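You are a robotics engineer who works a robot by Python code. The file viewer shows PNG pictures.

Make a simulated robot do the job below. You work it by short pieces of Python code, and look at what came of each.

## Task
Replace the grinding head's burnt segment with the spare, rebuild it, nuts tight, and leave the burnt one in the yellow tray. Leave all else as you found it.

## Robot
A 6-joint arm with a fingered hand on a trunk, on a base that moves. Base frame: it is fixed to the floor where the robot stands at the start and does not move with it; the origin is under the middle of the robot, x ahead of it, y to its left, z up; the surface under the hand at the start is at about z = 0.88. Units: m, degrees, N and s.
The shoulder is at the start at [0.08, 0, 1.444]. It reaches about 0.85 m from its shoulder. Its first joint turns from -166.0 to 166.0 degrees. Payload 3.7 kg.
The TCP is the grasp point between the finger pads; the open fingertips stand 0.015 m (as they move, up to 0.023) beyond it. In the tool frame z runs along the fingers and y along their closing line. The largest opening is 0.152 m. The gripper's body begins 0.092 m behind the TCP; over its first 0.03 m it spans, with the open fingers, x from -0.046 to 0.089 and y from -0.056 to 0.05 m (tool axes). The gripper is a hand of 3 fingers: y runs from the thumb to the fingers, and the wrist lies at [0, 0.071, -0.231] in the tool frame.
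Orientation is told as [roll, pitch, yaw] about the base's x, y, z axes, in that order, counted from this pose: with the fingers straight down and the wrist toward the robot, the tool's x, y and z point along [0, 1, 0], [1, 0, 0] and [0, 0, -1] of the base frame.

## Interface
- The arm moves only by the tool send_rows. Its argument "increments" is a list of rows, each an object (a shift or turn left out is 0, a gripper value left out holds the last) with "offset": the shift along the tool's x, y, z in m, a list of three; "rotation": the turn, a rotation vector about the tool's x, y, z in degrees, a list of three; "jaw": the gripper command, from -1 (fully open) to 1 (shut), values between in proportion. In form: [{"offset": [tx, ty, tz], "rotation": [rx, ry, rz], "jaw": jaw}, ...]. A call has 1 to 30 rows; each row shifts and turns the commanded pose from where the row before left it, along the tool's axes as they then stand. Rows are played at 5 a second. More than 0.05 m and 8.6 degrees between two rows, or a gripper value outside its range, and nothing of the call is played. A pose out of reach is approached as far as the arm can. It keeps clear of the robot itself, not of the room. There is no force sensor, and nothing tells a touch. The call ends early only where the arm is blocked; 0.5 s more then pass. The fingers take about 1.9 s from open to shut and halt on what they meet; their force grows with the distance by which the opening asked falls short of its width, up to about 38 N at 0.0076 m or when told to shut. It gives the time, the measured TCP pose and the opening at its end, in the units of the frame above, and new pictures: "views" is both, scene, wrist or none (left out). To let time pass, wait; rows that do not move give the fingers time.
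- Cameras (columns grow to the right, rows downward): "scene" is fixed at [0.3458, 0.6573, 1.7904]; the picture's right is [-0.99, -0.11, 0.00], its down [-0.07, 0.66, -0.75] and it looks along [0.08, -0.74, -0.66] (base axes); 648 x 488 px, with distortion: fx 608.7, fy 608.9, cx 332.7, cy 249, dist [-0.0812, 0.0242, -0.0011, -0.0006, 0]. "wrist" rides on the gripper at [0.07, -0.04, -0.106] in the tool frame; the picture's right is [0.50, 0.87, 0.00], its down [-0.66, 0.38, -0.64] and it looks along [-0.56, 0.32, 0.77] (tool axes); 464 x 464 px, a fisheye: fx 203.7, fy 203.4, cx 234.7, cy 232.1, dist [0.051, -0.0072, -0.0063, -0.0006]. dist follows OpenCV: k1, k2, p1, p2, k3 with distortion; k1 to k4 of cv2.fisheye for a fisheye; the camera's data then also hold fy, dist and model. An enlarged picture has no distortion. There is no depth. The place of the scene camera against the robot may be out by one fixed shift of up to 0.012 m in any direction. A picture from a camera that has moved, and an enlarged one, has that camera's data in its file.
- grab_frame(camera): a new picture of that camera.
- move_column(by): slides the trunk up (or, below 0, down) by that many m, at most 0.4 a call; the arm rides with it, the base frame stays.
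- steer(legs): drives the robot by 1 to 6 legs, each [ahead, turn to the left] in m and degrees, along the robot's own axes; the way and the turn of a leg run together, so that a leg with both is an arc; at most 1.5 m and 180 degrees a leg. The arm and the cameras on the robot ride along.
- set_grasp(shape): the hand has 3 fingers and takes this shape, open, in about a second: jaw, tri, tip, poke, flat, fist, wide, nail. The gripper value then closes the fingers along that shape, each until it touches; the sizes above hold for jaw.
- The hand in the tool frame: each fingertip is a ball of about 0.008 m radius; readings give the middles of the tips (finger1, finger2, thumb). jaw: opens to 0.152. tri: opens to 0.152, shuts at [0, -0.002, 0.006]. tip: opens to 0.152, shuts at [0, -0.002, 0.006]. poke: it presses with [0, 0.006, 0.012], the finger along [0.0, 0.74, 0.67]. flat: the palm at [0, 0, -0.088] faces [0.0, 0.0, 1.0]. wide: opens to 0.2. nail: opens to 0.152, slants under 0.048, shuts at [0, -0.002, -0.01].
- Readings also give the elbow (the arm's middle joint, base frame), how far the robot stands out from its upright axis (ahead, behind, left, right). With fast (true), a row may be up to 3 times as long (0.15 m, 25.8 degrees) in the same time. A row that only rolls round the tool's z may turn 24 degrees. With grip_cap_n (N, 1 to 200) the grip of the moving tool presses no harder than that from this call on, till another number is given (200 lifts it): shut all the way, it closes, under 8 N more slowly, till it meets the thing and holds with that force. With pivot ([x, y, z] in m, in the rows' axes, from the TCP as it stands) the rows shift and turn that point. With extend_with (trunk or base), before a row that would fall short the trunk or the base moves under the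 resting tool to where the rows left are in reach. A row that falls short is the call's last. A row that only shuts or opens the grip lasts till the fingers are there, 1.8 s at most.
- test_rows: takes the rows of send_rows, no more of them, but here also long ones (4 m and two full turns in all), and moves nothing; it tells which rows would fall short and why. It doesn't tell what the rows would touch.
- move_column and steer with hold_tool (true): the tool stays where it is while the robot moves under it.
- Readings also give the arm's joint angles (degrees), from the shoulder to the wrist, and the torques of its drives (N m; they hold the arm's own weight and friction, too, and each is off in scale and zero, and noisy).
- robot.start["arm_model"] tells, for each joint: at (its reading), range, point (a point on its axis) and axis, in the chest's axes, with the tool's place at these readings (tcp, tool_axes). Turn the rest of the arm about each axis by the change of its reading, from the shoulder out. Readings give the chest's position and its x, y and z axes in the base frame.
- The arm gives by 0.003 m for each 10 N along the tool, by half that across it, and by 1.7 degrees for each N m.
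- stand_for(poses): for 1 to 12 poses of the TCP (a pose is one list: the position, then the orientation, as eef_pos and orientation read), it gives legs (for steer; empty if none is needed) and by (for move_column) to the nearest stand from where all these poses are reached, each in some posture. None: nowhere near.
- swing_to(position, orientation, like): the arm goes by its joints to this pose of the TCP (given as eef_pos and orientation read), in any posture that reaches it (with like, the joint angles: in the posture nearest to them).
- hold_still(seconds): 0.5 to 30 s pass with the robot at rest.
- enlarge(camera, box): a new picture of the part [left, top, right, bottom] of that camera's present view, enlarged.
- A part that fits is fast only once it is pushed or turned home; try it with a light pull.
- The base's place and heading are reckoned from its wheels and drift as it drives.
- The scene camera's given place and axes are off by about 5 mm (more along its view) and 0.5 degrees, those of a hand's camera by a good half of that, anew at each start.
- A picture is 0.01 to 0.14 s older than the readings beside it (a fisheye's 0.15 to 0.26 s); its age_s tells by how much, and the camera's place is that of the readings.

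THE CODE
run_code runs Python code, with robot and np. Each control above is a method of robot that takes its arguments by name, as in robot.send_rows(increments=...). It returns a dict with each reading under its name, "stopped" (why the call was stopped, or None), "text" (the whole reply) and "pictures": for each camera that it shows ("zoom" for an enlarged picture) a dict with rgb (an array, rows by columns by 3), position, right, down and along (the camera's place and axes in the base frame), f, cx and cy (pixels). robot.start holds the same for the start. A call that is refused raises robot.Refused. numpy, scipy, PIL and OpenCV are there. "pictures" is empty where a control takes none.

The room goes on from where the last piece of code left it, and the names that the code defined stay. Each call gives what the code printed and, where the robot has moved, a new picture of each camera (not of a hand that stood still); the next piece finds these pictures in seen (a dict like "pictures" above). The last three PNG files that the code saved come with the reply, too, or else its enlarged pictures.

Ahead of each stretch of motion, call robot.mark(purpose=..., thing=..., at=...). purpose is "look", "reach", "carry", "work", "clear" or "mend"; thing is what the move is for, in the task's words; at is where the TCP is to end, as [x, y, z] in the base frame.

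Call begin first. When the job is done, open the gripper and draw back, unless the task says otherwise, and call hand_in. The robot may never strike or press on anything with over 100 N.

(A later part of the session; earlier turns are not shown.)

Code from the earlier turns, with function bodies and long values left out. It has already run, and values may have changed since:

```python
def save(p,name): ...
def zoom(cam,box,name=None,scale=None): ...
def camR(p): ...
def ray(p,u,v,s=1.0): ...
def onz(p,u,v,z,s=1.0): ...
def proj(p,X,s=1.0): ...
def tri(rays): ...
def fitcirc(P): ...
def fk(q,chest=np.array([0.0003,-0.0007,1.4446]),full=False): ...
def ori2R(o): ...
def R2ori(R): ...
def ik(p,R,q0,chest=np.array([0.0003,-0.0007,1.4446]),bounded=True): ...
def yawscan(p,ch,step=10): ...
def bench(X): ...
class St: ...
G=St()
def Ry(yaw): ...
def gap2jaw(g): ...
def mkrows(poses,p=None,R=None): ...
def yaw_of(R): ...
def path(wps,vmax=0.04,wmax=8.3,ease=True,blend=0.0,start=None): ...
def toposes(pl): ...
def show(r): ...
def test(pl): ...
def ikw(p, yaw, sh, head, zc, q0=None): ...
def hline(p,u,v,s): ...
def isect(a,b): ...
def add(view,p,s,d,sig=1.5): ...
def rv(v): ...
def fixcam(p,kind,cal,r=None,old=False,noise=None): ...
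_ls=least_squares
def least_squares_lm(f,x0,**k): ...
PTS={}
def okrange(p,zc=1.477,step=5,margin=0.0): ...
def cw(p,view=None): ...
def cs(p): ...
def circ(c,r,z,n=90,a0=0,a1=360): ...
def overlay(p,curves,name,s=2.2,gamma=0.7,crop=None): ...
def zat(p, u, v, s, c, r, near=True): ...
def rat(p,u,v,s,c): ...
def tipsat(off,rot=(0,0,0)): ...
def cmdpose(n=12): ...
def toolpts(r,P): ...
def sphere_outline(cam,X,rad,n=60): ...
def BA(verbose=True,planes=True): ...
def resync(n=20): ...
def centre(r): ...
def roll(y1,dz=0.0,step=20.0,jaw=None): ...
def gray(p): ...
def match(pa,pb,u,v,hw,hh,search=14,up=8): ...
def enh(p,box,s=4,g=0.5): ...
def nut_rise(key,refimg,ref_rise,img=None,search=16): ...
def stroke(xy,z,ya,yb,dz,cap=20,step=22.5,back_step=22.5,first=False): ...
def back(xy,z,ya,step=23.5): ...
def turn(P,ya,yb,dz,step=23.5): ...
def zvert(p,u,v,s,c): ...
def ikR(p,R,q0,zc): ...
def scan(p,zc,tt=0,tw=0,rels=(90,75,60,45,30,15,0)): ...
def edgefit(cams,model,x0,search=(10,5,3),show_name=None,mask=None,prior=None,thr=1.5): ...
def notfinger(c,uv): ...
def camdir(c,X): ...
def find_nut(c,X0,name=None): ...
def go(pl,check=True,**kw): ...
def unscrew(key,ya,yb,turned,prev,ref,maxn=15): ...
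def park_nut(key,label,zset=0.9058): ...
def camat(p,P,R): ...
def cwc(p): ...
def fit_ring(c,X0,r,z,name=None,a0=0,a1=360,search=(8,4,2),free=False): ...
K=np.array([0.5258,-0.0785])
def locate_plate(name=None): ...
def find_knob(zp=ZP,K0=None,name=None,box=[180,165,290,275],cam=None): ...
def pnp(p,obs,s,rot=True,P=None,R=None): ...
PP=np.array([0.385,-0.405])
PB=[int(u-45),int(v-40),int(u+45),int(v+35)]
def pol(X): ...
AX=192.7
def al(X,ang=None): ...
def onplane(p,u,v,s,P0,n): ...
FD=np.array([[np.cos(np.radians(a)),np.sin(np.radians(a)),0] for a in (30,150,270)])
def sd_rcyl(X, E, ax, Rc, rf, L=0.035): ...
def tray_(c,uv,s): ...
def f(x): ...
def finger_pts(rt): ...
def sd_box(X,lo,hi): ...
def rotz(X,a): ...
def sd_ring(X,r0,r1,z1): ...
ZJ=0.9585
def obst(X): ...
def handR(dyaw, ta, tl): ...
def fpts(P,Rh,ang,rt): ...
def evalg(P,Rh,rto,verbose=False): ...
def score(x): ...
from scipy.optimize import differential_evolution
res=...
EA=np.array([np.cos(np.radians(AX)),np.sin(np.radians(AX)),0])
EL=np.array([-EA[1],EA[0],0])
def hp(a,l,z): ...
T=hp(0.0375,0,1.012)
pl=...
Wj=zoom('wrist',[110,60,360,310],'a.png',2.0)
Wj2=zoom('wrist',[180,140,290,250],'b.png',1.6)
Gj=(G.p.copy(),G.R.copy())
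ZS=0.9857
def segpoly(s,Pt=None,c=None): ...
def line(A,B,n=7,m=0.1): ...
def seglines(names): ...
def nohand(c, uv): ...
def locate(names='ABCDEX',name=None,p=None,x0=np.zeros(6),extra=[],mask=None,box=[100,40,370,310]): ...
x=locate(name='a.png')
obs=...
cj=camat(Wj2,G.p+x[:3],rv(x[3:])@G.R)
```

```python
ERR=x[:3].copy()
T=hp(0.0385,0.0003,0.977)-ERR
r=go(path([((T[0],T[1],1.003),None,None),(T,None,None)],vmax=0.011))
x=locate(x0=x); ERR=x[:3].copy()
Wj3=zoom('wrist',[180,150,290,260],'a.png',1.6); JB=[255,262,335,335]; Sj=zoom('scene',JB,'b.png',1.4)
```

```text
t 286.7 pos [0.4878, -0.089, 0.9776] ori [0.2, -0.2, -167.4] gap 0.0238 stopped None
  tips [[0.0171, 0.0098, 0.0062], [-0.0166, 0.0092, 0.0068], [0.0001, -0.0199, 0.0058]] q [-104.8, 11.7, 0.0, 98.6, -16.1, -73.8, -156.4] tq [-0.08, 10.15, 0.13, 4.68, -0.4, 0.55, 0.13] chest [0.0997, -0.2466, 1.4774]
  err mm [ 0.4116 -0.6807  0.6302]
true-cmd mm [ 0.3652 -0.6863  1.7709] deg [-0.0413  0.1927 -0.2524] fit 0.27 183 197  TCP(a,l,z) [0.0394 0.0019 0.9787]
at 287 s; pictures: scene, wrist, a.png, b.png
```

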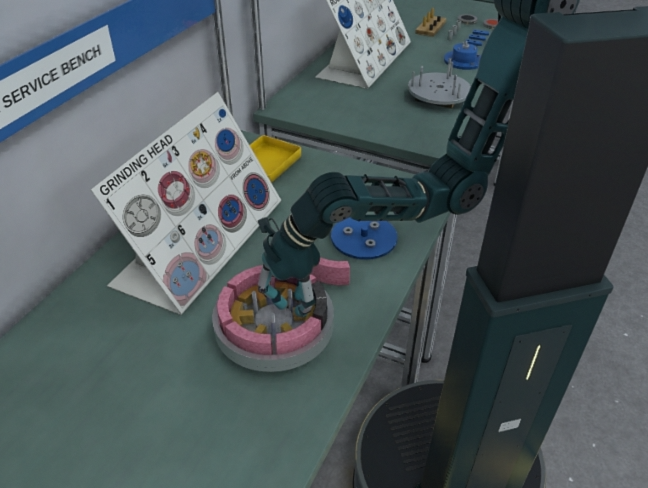

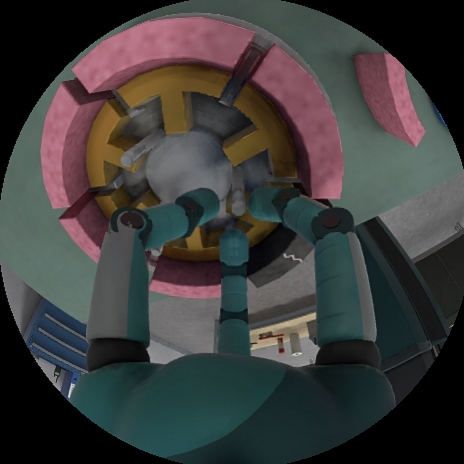

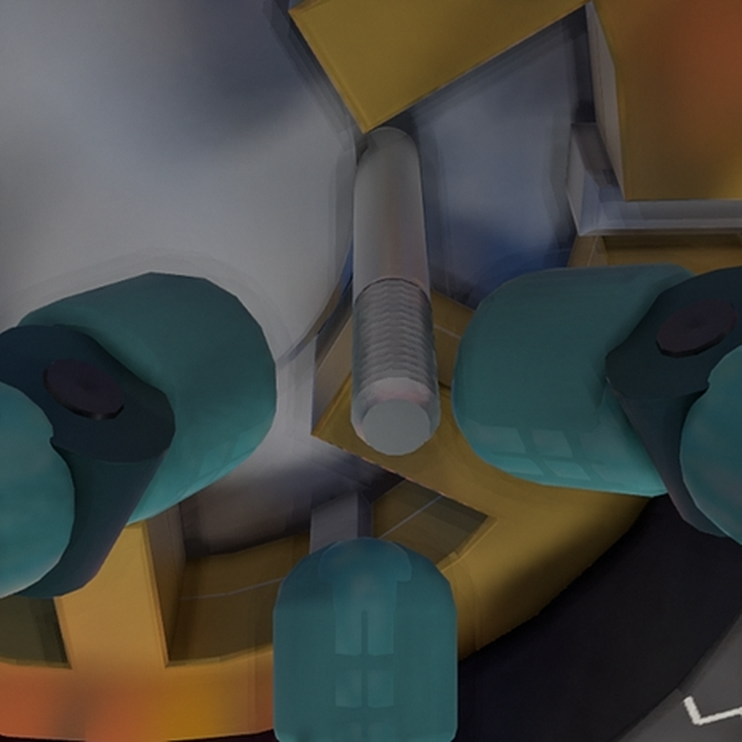

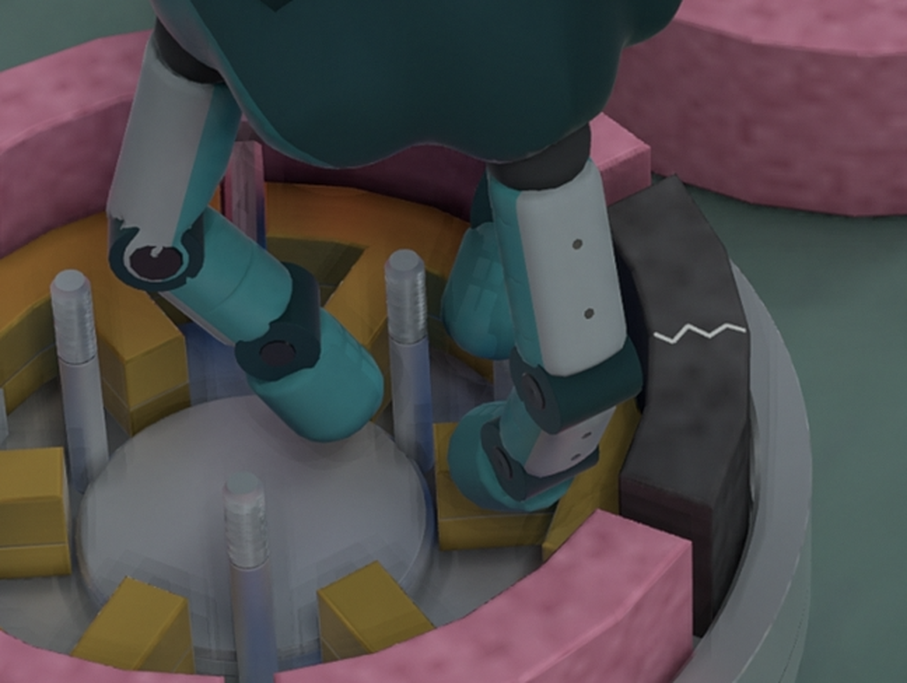

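```python
T=hp(0.0376,0.0003,0.962)-ERR
r=go(path([((T[0],T[1],0.971),None,None),(T,None,None)],vmax=0.006,ease=False))
x=locate(x0=x); ERR=x[:3].copy()
Wj3=zoom('wrist',[180,150,290,260],'a.png',1.6); Sj=zoom('scene',JB,'b.png',1.4)
```

```text
t 287.7 pos [0.4888, -0.0868, 0.9616] ori [0.2, -0.2, -167.4] gap 0.0238 stopped None
  tips [[0.0171, 0.0098, 0.0062], [-0.0166, 0.0092, 0.0068], [0.0001, -0.0199, 0.0058]] q [-105.0, 11.6, 0.0, 95.1, -16.6, -70.4, -155.1] tq [-0.52, 10.18, -0.4, 4.89, -0.3, 0.53, 0.06] chest [0.0997, -0.2466, 1.4774]
  err mm [-0.0206 -0.4274  1.3709]
true-cmd mm [-0.31    0.4886  3.157 ] deg [ 0.245   0.3492 -0.1465] fit 0.24 146 153  TCP(a,l,z) [ 0.038  -0.001   0.9634]
at 288 s; pictures: scene, wrist, a.png, b.png
```

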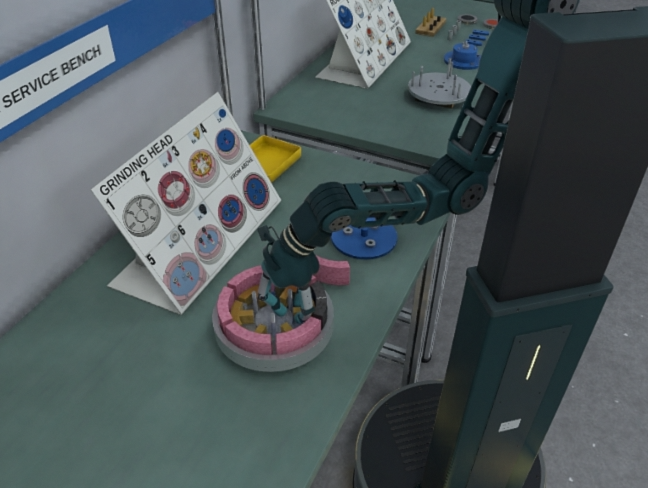

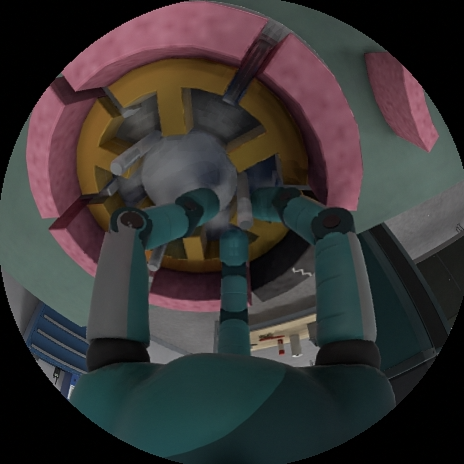

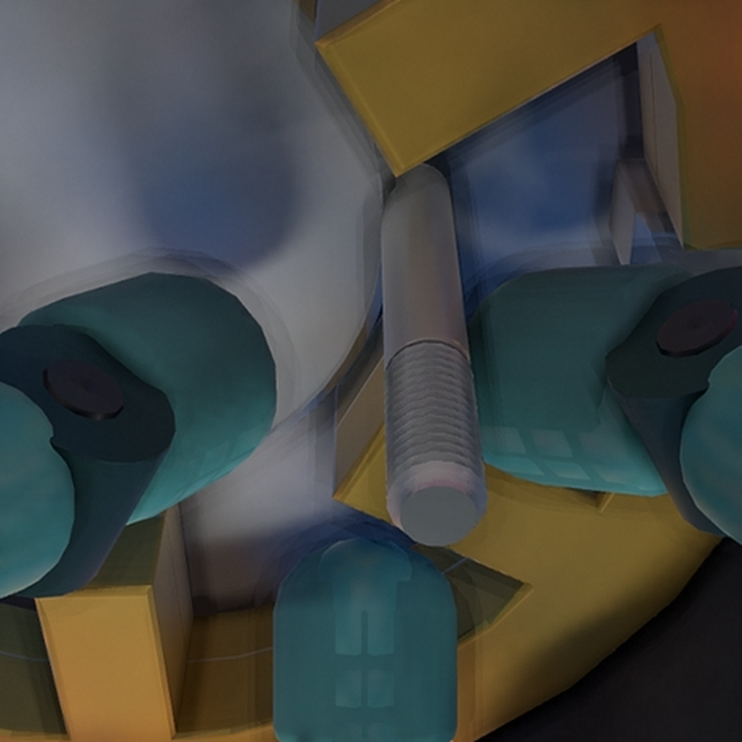

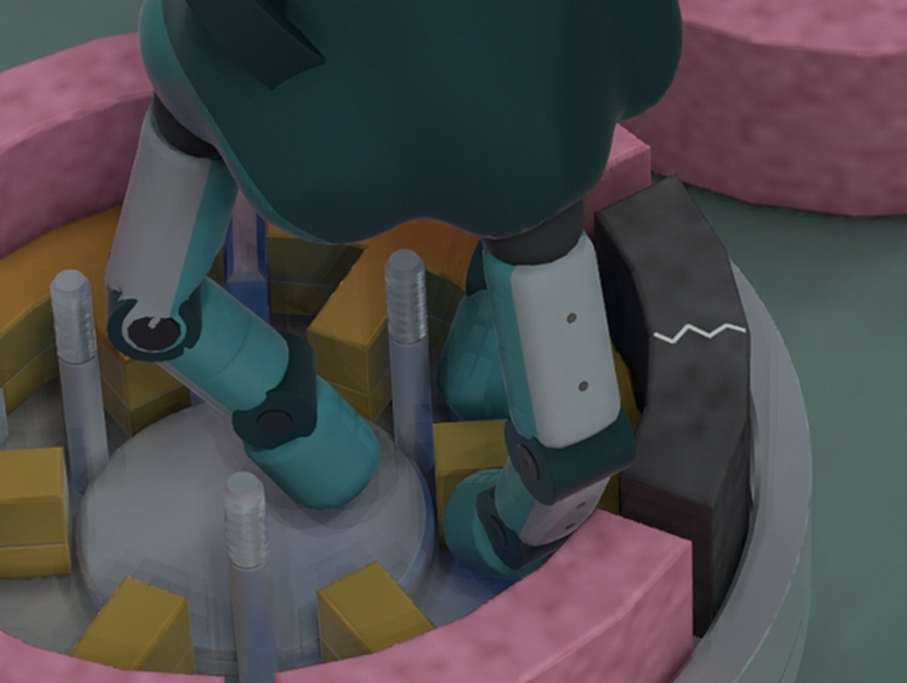

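```python
T=G.p+0.0008*EL+0.0005*EA+[0,0,-0.0035]
r=go([(T,G.yaw,None)]); x=locate(x0=x)
robot.mark(purpose='work',thing='yellow jaw of the burnt segment',at=[float(v) for v in T])
r=go([(T,G.yaw,1.0)],grip_cap_n=20)
x=locate(x0=x); ERR=x[:3].copy(); GJ=(G.p.copy(),x.copy())
Wj4=zoom('wrist',[180,150,290,260],'a.png',1.6); Sj4=zoom('scene',JB,'b.png',1.4); Wj5=zoom('wrist',[160,140,330,310],'c.png',1.6)
```

```text
t 288.2 pos [0.4893, -0.0865, 0.9586] ori [0.1, 0.0, -167.3] gap 0.0239 stopped None
  tips [[0.0171, 0.0098, 0.0062], [-0.0166, 0.0092, 0.0068], [0.0001, -0.0199, 0.0058]] q [-105.1, 11.5, 0.0, 94.8, -16.7, -69.8, -154.8] tq [-0.2, 8.21, 0.02, 5.14, -0.11, 0.08, -0.05] chest [0.0998, -0.2466, 1.4775]
  err mm [0.7913 0.763  1.8709]
true-cmd mm [0.3027 1.5094 3.9487] deg [ 0.2602  0.315  -0.1685] fit 0.25 134 146  TCP(a,l,z) [ 0.0377 -0.0011  0.9607]
t 290.2 pos [0.4891, -0.0863, 0.9577] ori [0.1, -0.1, -167.3] gap 0.0092 stopped None
  tips [[0.0134, 0.0078, 0.0043], [-0.012, 0.0068, 0.0057], [-0.0002, -0.0043, 0.0039]] q [-105.1, 11.4, 0.0, 94.7, -16.7, -69.8, -154.8] tq [0.35, 9.35, -0.17, 4.95, -0.13, 0.24, 0.01] chest [0.1002, -0.2464, 1.4774]
  err mm [0.5913 0.963  0.9709]
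true-cmd mm [-0.246   1.4844  0.4938] deg [ 0.2535  0.3154 -0.221 ] fit 0.29 128 141  TCP(a,l,z) [ 0.0382 -0.0012  0.9572]
at 290 s; pictures: scene, wrist, a.png, b.png, c.png
```

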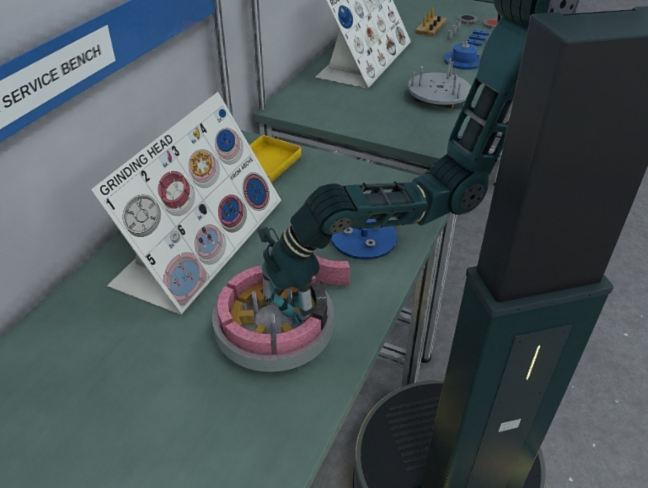

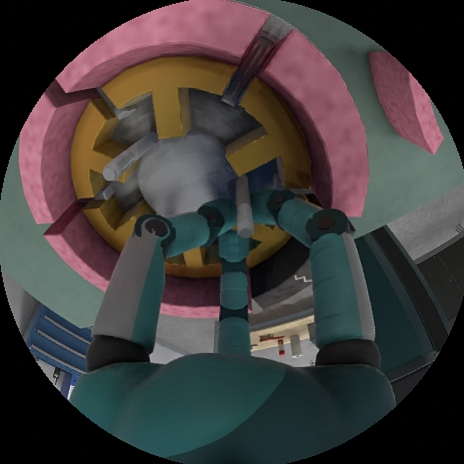

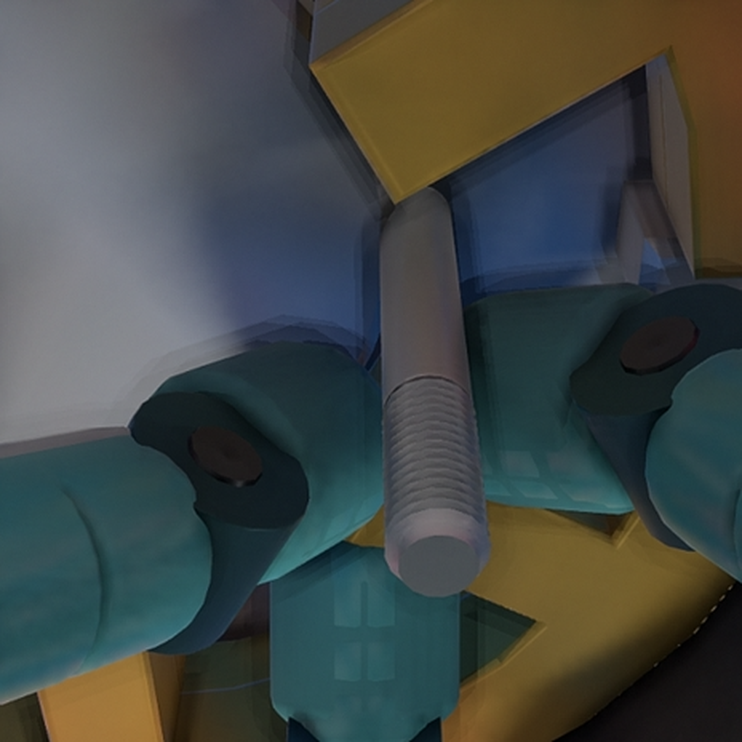

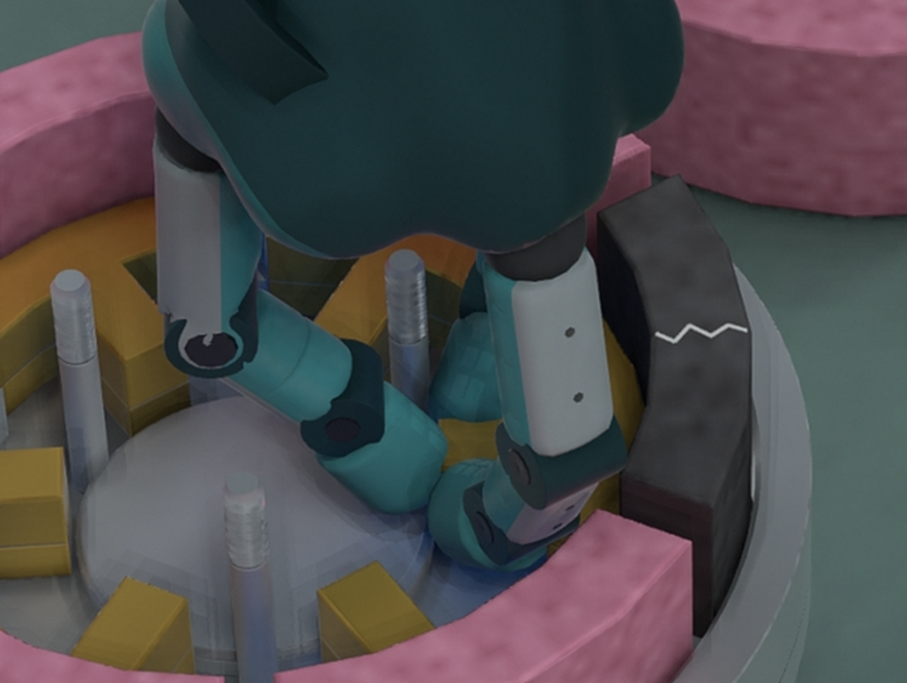

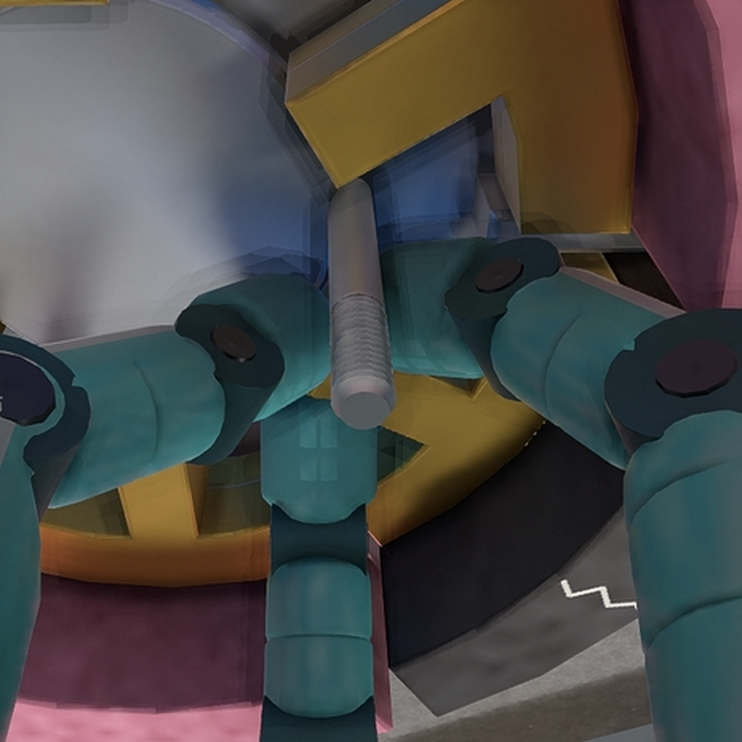

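```python
robot.mark(purpose='carry',thing='yellow jaw of the burnt segment',at=[0.37,-0.17,0.91])
r=go(path([(G.p+[0,0,0.003]-0.0006*EA+0.0008*EL,None,1.0),(G.p+[0,0,0.013]-0.0008*EA+0.0012*EL,None,1.0)],vmax=0.0035,ease=False))
x=locate('ABCDE',x0=x)
Sj6=zoom('scene',JB,'b.png',1.4); Wj6=zoom('wrist',[160,140,330,310],'c.png',1.6)
```

```text
t 291.4 pos [0.4888, -0.0876, 0.9659] ori [0.2, -0.3, -167.3] gap 0.009 stopped None
  tips [[0.0132, 0.0076, 0.005], [-0.012, 0.0068, 0.0057], [0.0005, -0.0048, 0.0043]] q [-104.9, 11.5, 0.0, 96.7, -16.3, -71.7, -155.6] tq [0.82, 12.78, -0.04, 7.85, -1.05, 0.63, -0.22] chest [0.1031, -0.2454, 1.4771]
  err mm [-0.753   0.6577 -3.8291]
true-cmd mm [ 0.3132  2.4558 -3.6234] deg [ 0.2099 -0.9283 -0.9698] fit 0.39 94 129  TCP(a,l,z) [ 0.0367 -0.0008  0.9661]
at 291 s; pictures: scene, wrist, b.png, c.png
```

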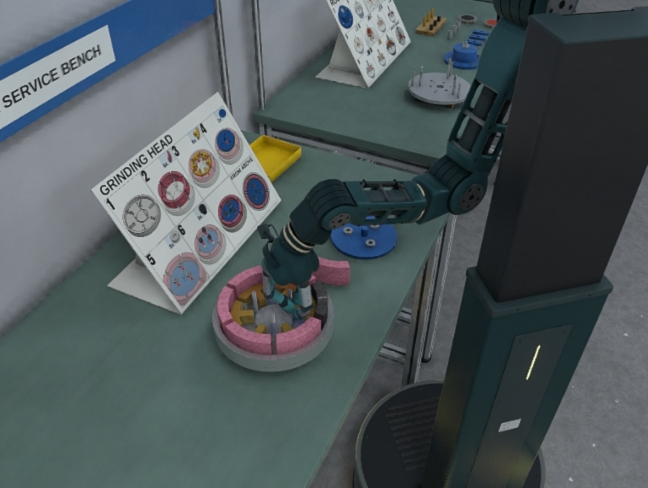

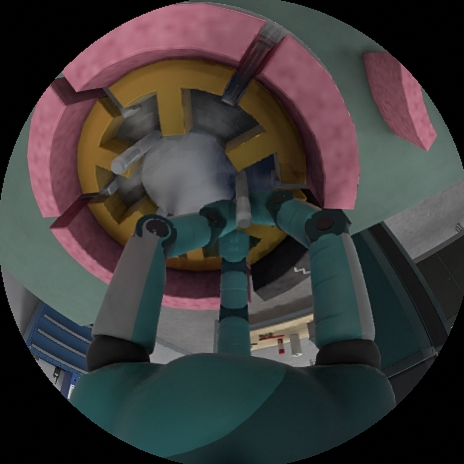

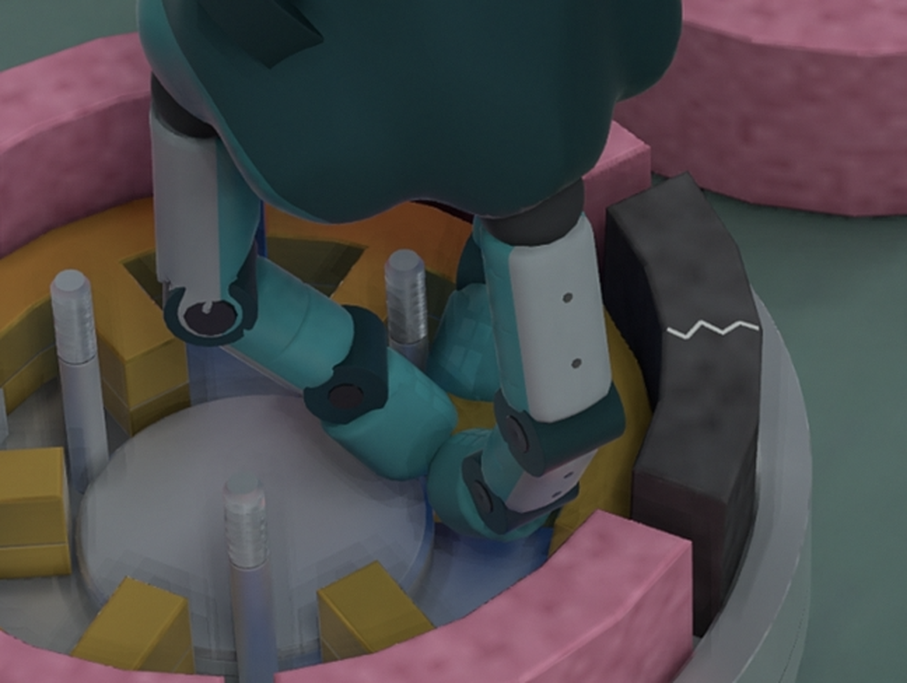

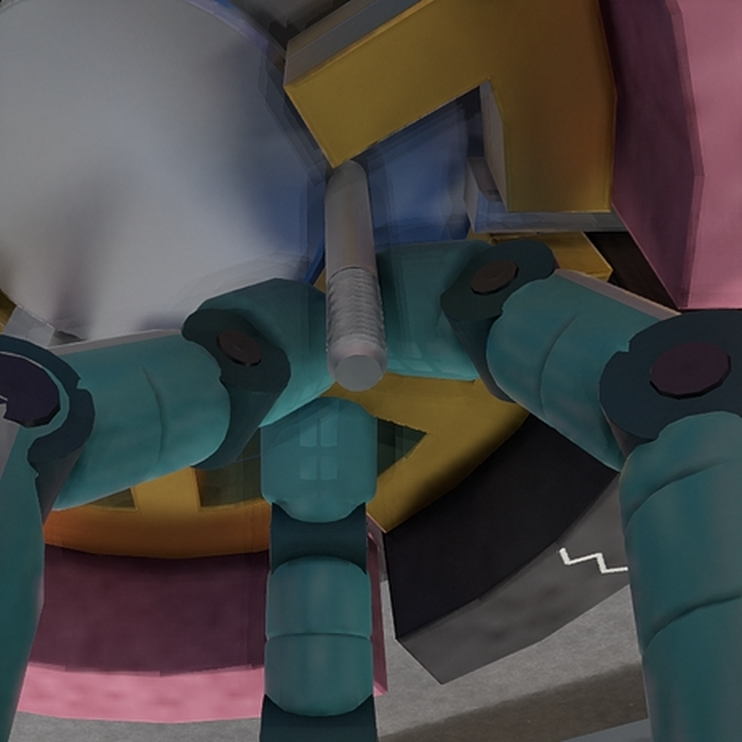

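```python
Wj7=zoom('wrist',[215,170,335,290],'a.png',2.0); Sj7=zoom('scene',[285,280,335,330],'b.png',1.6)
xj=x.copy()
print(Wj7['f'],Sj7['f'])
```

```text
711.0 5919.9
at 291 s; pictures: a.png, b.png
```

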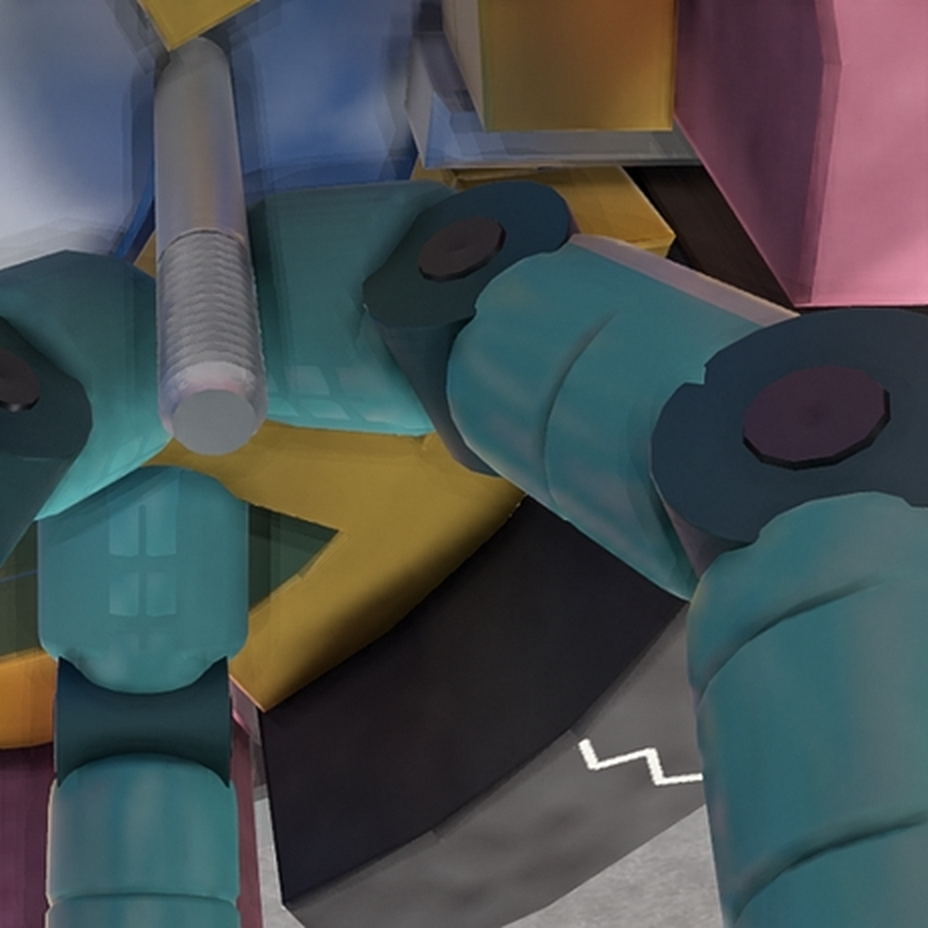

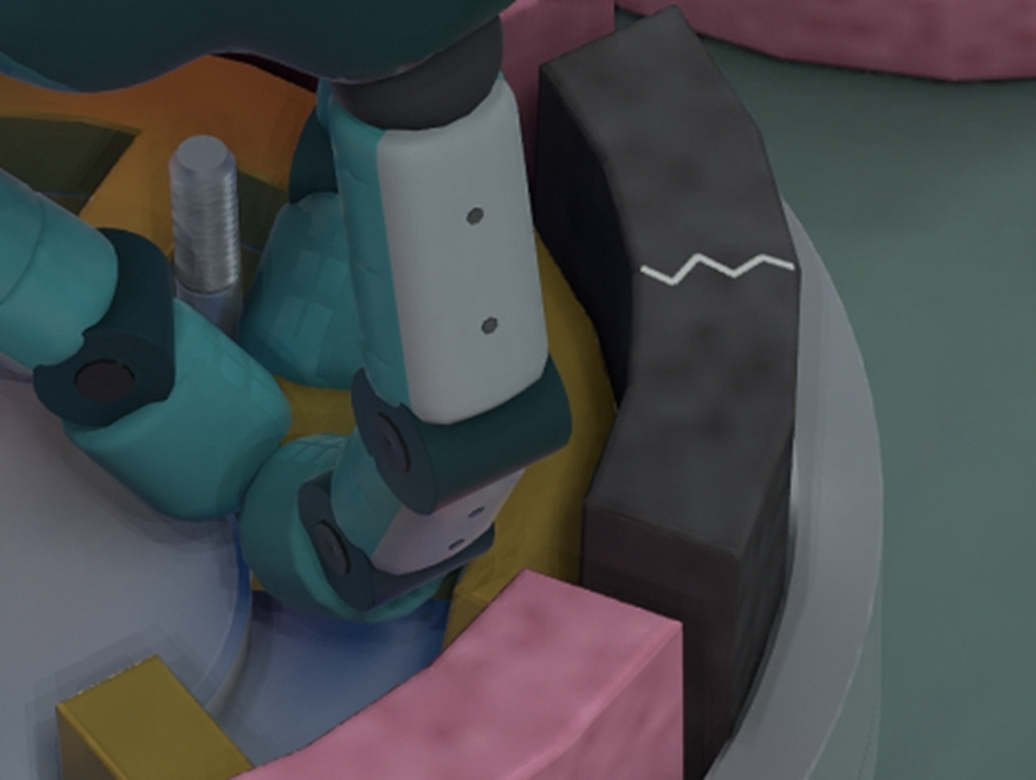

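```python
JM={'rootF':(0.0623,-0.007,ZJ),'outS':(0.0704,0.0349,ZJ),'outF':(0.0704,-0.0346,ZJ),'inF':(0.0567,-0.027,ZJ),'inSb':(0.0567,0.0275,0.9365),'outSm':(0.0704,0.0349,0.9455),'mid':(0.0788,0,ZJ)}
def jawfit(obs,x0=np.zeros(6)):
    C=np.array([0.06,0,0.95])
    def W(x,k): q=rv(x[3:])@(np.array(JM[k])-C)+C+x[:3]; return hp(*q)
    def f(x): return np.concatenate([(proj(c,W(x,k),s)[0]-uv) for c,s,k,uv in obs]+[x[3:]/0.2])
    r=_ls(f,x0,x_scale=1e-2); print('shift a,l,z mm',r.x[:3]*1000,'rot about a,l,z',np.degrees(r.x[3:]),'res',r.fun.round(1)); return r.x
cj=camat(Wj7,G.p+xj[:3],rv(xj[3:])@G.R); c2=cs(Sj7)
_=jawfit([(cj,2.0,'rootF',(339,530)),(cj,2.0,'outS',(675,236)),(cj,2.0,'outF',(264,712)),(cj,2.0,'outSm',(622,168)),(c2,1.6,'inF',(452,590))])
print('stud tip',al(onz(cj,214,422,0.9925,2.0)),al(onz(c2,203,152,0.9925,1.6)))
print('head shift',match(Sj,Sj6,70/1.4,290/1.4,16,20),match(Sj,Sj6,245/1.4,500/1.4,16,24),match(Sj,Sj6,680/1.4,550/1.4,20,20),'seg',match(Sj,Sj6,700/1.4,332/1.4,30,12))
```

```text
shift a,l,z mm [ 0.2899 -0.1681  3.0348] rot about a,l,z [-3.1758  8.2875 -0.9995] res [  7.9  -0.9  -1.3   2.6   6.8  -0.8  -3.6   2.2 -10.4   2.3  -0.3   0.7  -0.1]
stud tip [0.0322 0.0187 0.9925] [0.033  0.0191 0.9925]
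head shift (array([0.125, 0.   ]), 0.948) (array([0.125, 0.   ]), 0.611) (array([0., 0.]), 0.999) seg (array([ 9.375, -2.5  ]), 0.936)
at 291 s; pictures: none, as the robot has not moved
```

```python
G.tilt=np.zeros(3)
def RT(yaw,tilt): return Ry(yaw)@rv(np.radians(tilt))
def toposes(pl): return [(np.array(q[0],float),RT(q[1],q[3] if len(q)>3 else G.tilt),q[2]) for q in pl]
def _go(pl,views='none',quiet=False,**kw):
    r=None
    for i in range(0,len(pl),30):
        part=pl[i:i+30]
        r=robot.send_rows(increments=mkrows(toposes(part)),**kw)
        q=part[-1]; G.p=np.array(q[0],float); G.yaw=float(q[1])
        if len(q)>3: G.tilt=np.array(q[3],float)
        G.R=RT(G.yaw,G.tilt)
        if q[2] is not None: G.jaw=float(q[2])
        G.last=r
        if r['stopped']: print('STOPPED',r['text']); break
    if not quiet: show(r); print('  err mm',(np.array(r['eef_pos'])-G.p)*1000)
    return r
def tilt_rows(dt,pivot_tool,shift,n):
    out=[]; piv=G.p+G.R@np.array(pivot_tool)
    for i in range(1,n+1):
        t=G.tilt+np.array(dt)*i/n; R=RT(G.yaw,t); out.append((piv+np.array(shift)*i/n-R@np.array(pivot_tool),G.yaw,G.jaw,t))
    return out
robot.mark(purpose='mend',thing='yellow jaw of the burnt segment',at=[float(v) for v in G.p+[0,0,-0.006]])
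pl=tilt_rows([-9,0,0],[0,0.009,0.004],[0,0,-0.0055],4)
print([ (al(q[0]).round(4)) for q in pl], toposes(pl)[-1][1]@[0,1,0])
r=go(pl)
x=locate('ABCDE',x0=np.zeros(6)); xj=x.copy()
Wj7=zoom('wrist',[215,170,335,290],'a.png',2.0); Sj8=zoom('scene',[285,280,335,330],'b.png',1.6)
```

```text
[array([0.0374, 0.0016, 0.968 ]), array([0.0372, 0.0016, 0.9663]), array([0.0371, 0.0016, 0.9645]), array([0.037 , 0.0016, 0.9628])] [-0.9635 -0.2171  0.1564]
t 292.7 pos [0.4916, -0.0878, 0.964] ori [-0.2, -8.9, -167.4] gap 0.0091 stopped None
  tips [[0.0132, 0.0076, 0.005], [-0.012, 0.0068, 0.0057], [0.0007, -0.0027, 0.0033]] q [-102.4, 17.4, 0.0, 89.0, -11.3, -77.3, -158.3] tq [0.18, 10.74, 0.06, 5.46, -0.51, 0.08, -0.12] chest [0.1018, -0.2459, 1.4781]
  err mm [1.5447 0.3445 1.2281]
true-cmd mm [0.7978 2.1705 1.043 ] deg [ 0.7719 -0.0987 -1.1224] fit 0.51 89 119  TCP(a,l,z) [ 0.0357 -0.0004  0.9638]
at 293 s; pictures: scene, wrist, a.png, b.png
```

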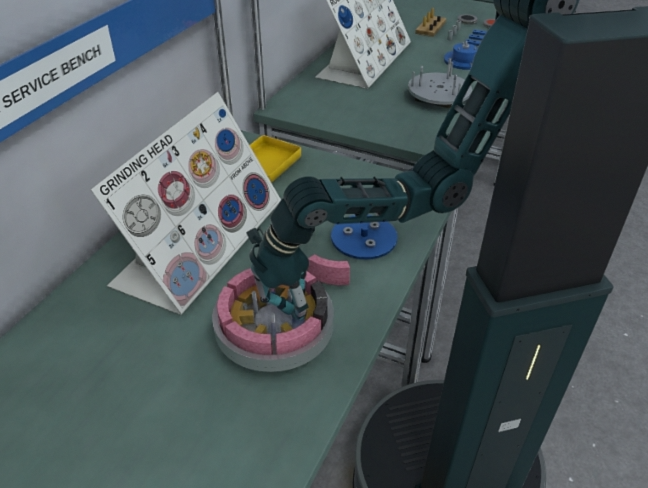

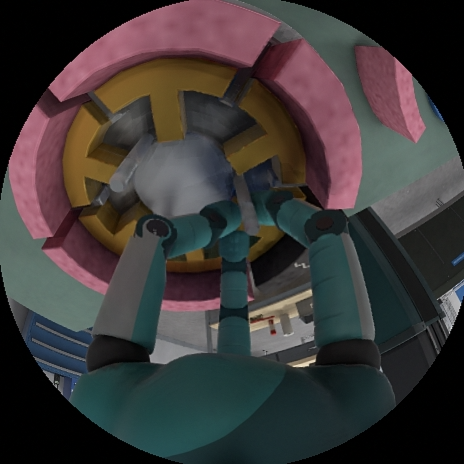

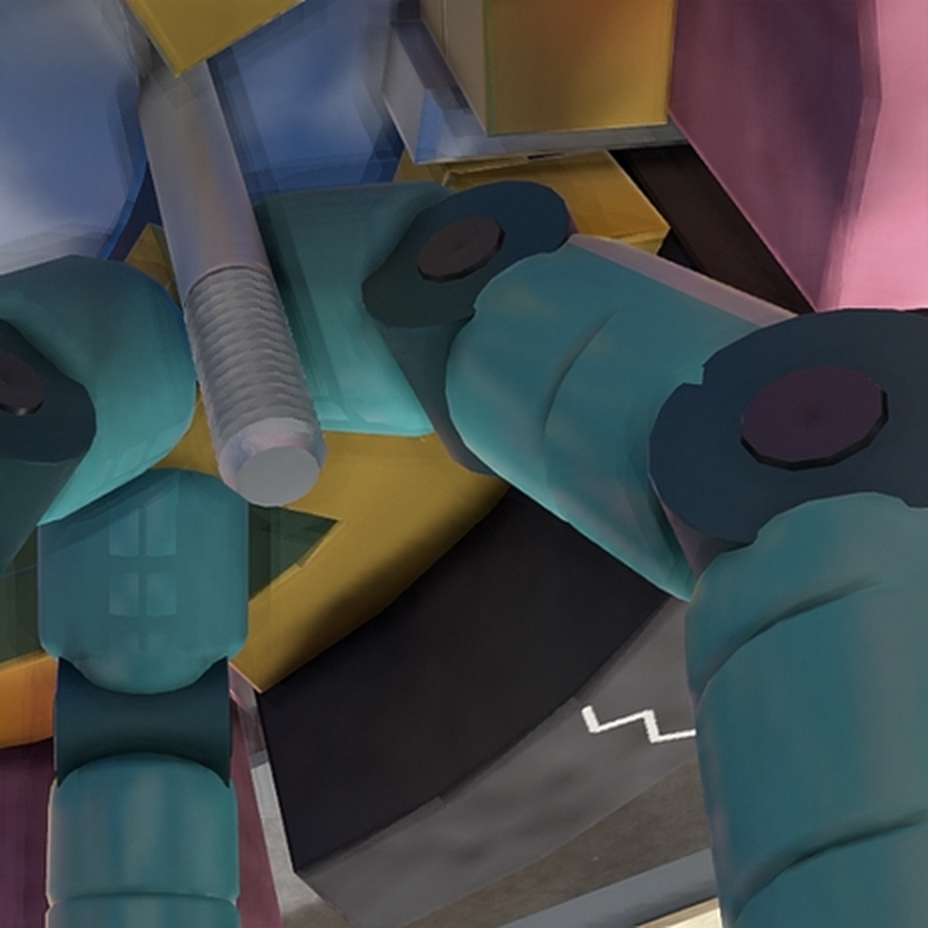

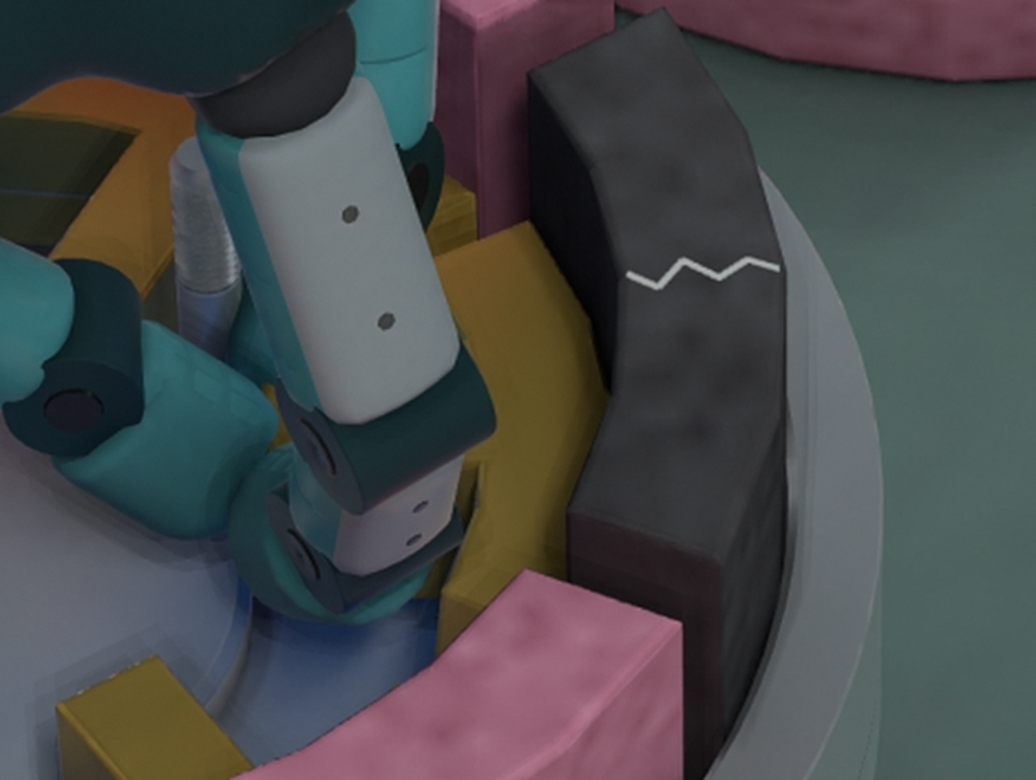

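```python
cj=camat(Wj7,G.p+xj[:3],rv(xj[3:])@G.R); c2=cs(Sj8)
_=jawfit([(cj,2.0,'rootF',(337,521)),(cj,2.0,'outS',(668,229)),(cj,2.0,'outF',(260,692)),(cj,2.0,'outSm',(610,151)),(cj,2.0,'inSb',(403,150)),(c2,1.6,'inF',(441,589)),(c2,1.6,'outS',(528,221))])
print('stud tip',al(onz(cj,277,476,0.9925,2.0)))
print('seg',al(onz(c2,528,73,ZS,1.6)),al(PTS['X.i1']),al(onz(c2,568,511,ZS,1.6)),al(PTS['X.i2']))
Tt=G.p+xj[:3]+np.array(G.last['fingertips'])@G.R.T; print([al(t).round(4) for t in Tt])
x=locate('ABCDE',x0=xj,name='a.png')
```

```text
shift a,l,z mm [-0.2197 -0.2062  4.9824] rot about a,l,z [-1.4346  8.5593 -0.7671] res [  6.    7.3  -3.3   9.2   5.7   0.2 -12.4   6.7  11.  -22.4  -3.1  -0.9  -2.5   4.6  -0.1   0.7  -0.1]
stud tip [0.0315 0.0194 0.9925]
seg [0.0725 0.036  0.9857] [0.0716 0.0354 0.9857] [ 0.0723 -0.0356  0.9857] [ 0.0715 -0.0362  0.9855]
[array([0.044 , 0.0128, 0.9601]), array([ 0.0433, -0.0124,  0.9592]), array([0.0336, 0.0003, 0.9601])]
true-cmd mm [0.8508 2.2106 1.0536] deg [ 0.765  -0.1512 -1.1427] fit 0.53 91 120  TCP(a,l,z) [ 0.0357 -0.0004  0.9638]
at 293 s; pictures: a.png
```

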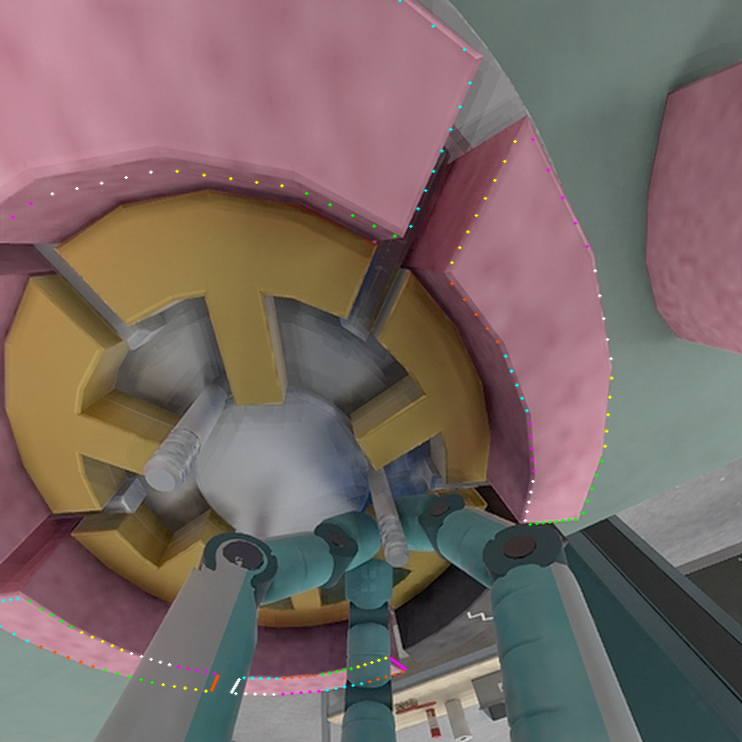

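```python
x1=np.array([0.0009,0.00095,0.00005,*np.radians([-0.15,0.28,0.06])]); cj0=camat(Wj,Gj[0]+x1[:3],rv(x1[3:])@Gj[1])
for k,uv in {'Ae1':(320,373),'Ae2':(370,372),'Ar1':(304,253),'Ar2':(358,253),'Br1':(526,370),'Br2':(547,417),'Be1':(451,419),'Be2':(473,461),'Bi':(557,484),'Bo':(608,484),'Er1':(165,375),'Er2':(158,421)}.items():
    PTS['j'+k]=onz(cj0,*uv,ZJ,2.0)
PTS['t1']=onz(cj0,247,420,0.9925,2.0); PTS['t2']=onz(cj0,486,547,0.9925,2.0); print(pol(PTS['t1']),pol(PTS['t2']),pol(PTS['jAe1']),pol(PTS['jAr1']))
Wn=zoom('wrist',[100,40,370,310])
o={'jAe1':(231,403),'jAe2':(279,404),'jAr1':(206,291),'jAr2':(260,291),'jBr1':(425,397),'jBr2':(440,431),'jBe1':(354,441),'jBe2':(372,466),'jEr1':(79,412),'jEr2':(80,455),'t1':(161,475),'t2':(396,557),'B.o1':(527,118),'B.i1':(449,268),'A.o2':(481,61),'A.i2':(403,236)}
d,a,e=pnp(Wn,o,1.6); print(d,a,e); xj=np.r_[d/1000,np.radians(a)]; print(al(G.p+xj[:3]))
cj=camat(Wj7,G.p+xj[:3],rv(xj[3:])@G.R)
xx=jawfit([(cj,2.0,'rootF',(337,521)),(cj,2.0,'outS',(668,229)),(cj,2.0,'outF',(260,692)),(c2,1.6,'inF',(441,589)),(c2,1.6,'outS',(528,221))])
def jawlines(x=np.zeros(6)):
    C=np.array([0.06,0,0.95]); ao=np.radians(np.linspace(-26.3,26.3,5)); ai=np.radians(np.linspace(-25.6,25.6,5))
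    V=[(0.037,0.007),(0.037,-0.007),(0.0623,-0.007),(0.063*np.cos(ai[1]),0.063*np.sin(ai[1])),(0.0567,-0.027)]+[(0.0786*np.cos(a),0.0786*np.sin(a)) for a in ao]+[(0.0567,0.0275),(0.063*np.cos(ai[3]),0.063*np.sin(ai[3])),(0.0623,0.007),(0.037,0.007)]
    V=np.array([hp(*(rv(x[3:])@(np.array([a,l,ZJ])-C)+C+x[:3])) for a,l in V]); return [line(V[i],V[i+1],10,0) for i in range(len(V)-1)]
overlay(cj,[np.vstack(jawlines(xx))],'a.png',1.6); overlay(c2,[np.vstack(jawlines(xx))],'b.png',1.3)
```

```text
(np.float64(0.0377), np.float64(340.6), np.float64(0.9925)) (np.float64(0.0382), np.float64(223.9), np.float64(0.9925)) (np.float64(0.0378), np.float64(323.7), np.float64(0.9585)) (np.float64(0.063), np.float64(318.3), np.float64(0.9585))
[-1.0265  1.5075  1.6673] [ 0.3751 -0.3034  0.2215] 4.1156190692859695
[ 0.0377 -0.0001  0.9644]
shift a,l,z mm [1.9362 1.0046 3.9801] rot about a,l,z [-2.2781  0.1164 -0.4302] res [-2.1 -5.2 -5.4  1.5 -2.3  1.1  4.8 -3.9  4.  -4.8 -0.2  0.  -0. ]
at 293 s; pictures: a.png, b.png
```

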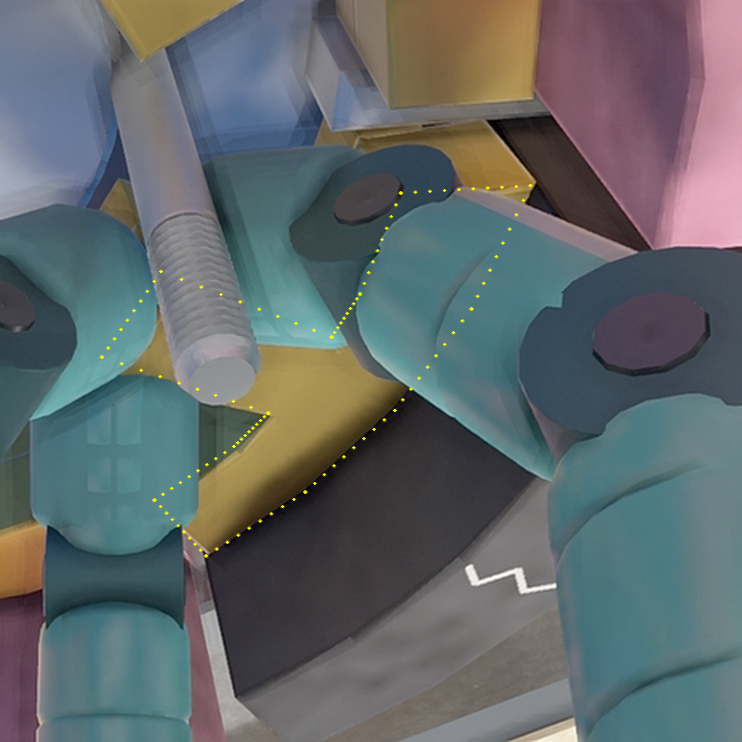

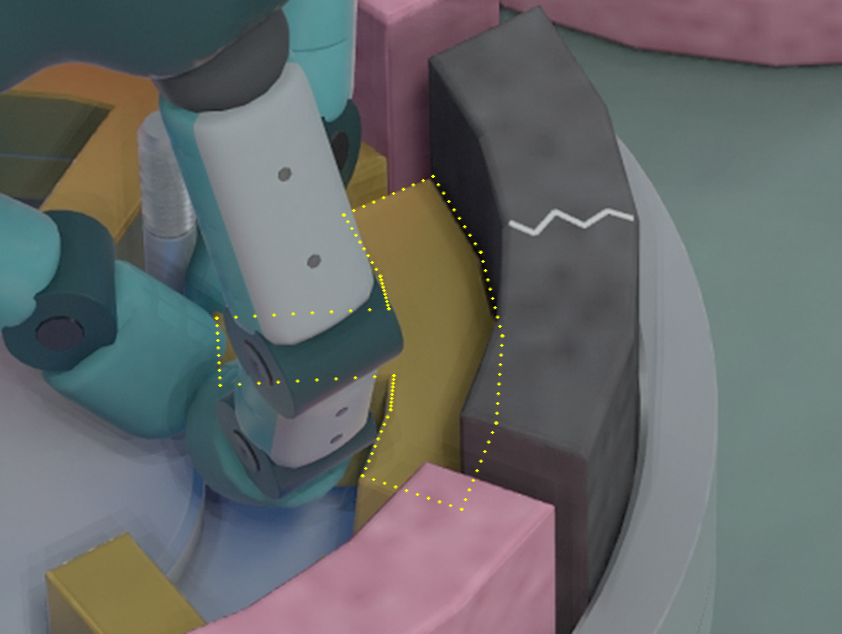

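```python
ERR=xj[:3].copy()
T=hp(0.0380,0.0,0.9598)-ERR
pl=[(G.p+(T-G.p)*f,G.yaw,1.0,np.array([-9+4*f,0,0])) for f in (0.5,1.0)]
robot.mark(purpose='mend',thing='yellow jaw of the burnt segment',at=[float(v) for v in T])
r=go(pl,quiet=True)
r=go([(G.p.copy(),G.yaw,gap2jaw(0.019))])
JL=[]
for a in (252.7,312.7,12.7):
    # rib edges of the other jaws, from the measured corners
    pass
JL=[line(PTS['jAe1'],PTS['jAr1'],8),line(PTS['jAe2'],PTS['jAr2'],8),line(PTS['jAe1'],PTS['jAe2'],6),line(PTS['jBe1'],PTS['jBr1'],8),line(PTS['jBe2'],PTS['jBr2'],8),line(PTS['jBi'],PTS['jBo'],6),line(PTS['jBe1'],PTS['jBe2'],6)]
x=locate('ABCDE',x0=np.r_[-0.0005,0.0012,0.002,0,0,0],extra=JL,name='c.png'); xj=x.copy()
Wj7=zoom('wrist',[215,170,335,290]); Sj8=zoom('scene',[285,280,335,330])
overlay(camat(Wj7,G.p+xj[:3],rv(xj[3:])@G.R),[np.vstack(jawlines())],'a.png',1.5); overlay(cs(Sj8),[np.vstack(jawlines())],'b.png',1.1)
```

```text
t 294.9 pos [0.4898, -0.0872, 0.958] ori [0.2, -5.1, -167.3] gap 0.0191 stopped None
  tips [[0.0173, 0.0101, 0.0059], [-0.0162, 0.0085, 0.0066], [-0.0002, -0.0142, 0.0044]] q [-103.5, 14.8, 0.0, 91.3, -13.6, -74.0, -157.0] tq [0.52, 10.76, -0.38, 5.12, -0.23, 0.49, 0.07] chest [0.1009, -0.2467, 1.4776]
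  err mm [ 0.0438  1.1616 -0.1327]
true-cmd mm [-0.7361  1.0439  0.3631] deg [-0.0471  0.0647 -0.2718] fit 0.42 134 155  TCP(a,l,z) [0.0378 0.0005 0.9585]
at 295 s; pictures: scene, wrist, c.png, a.png, b.png
```

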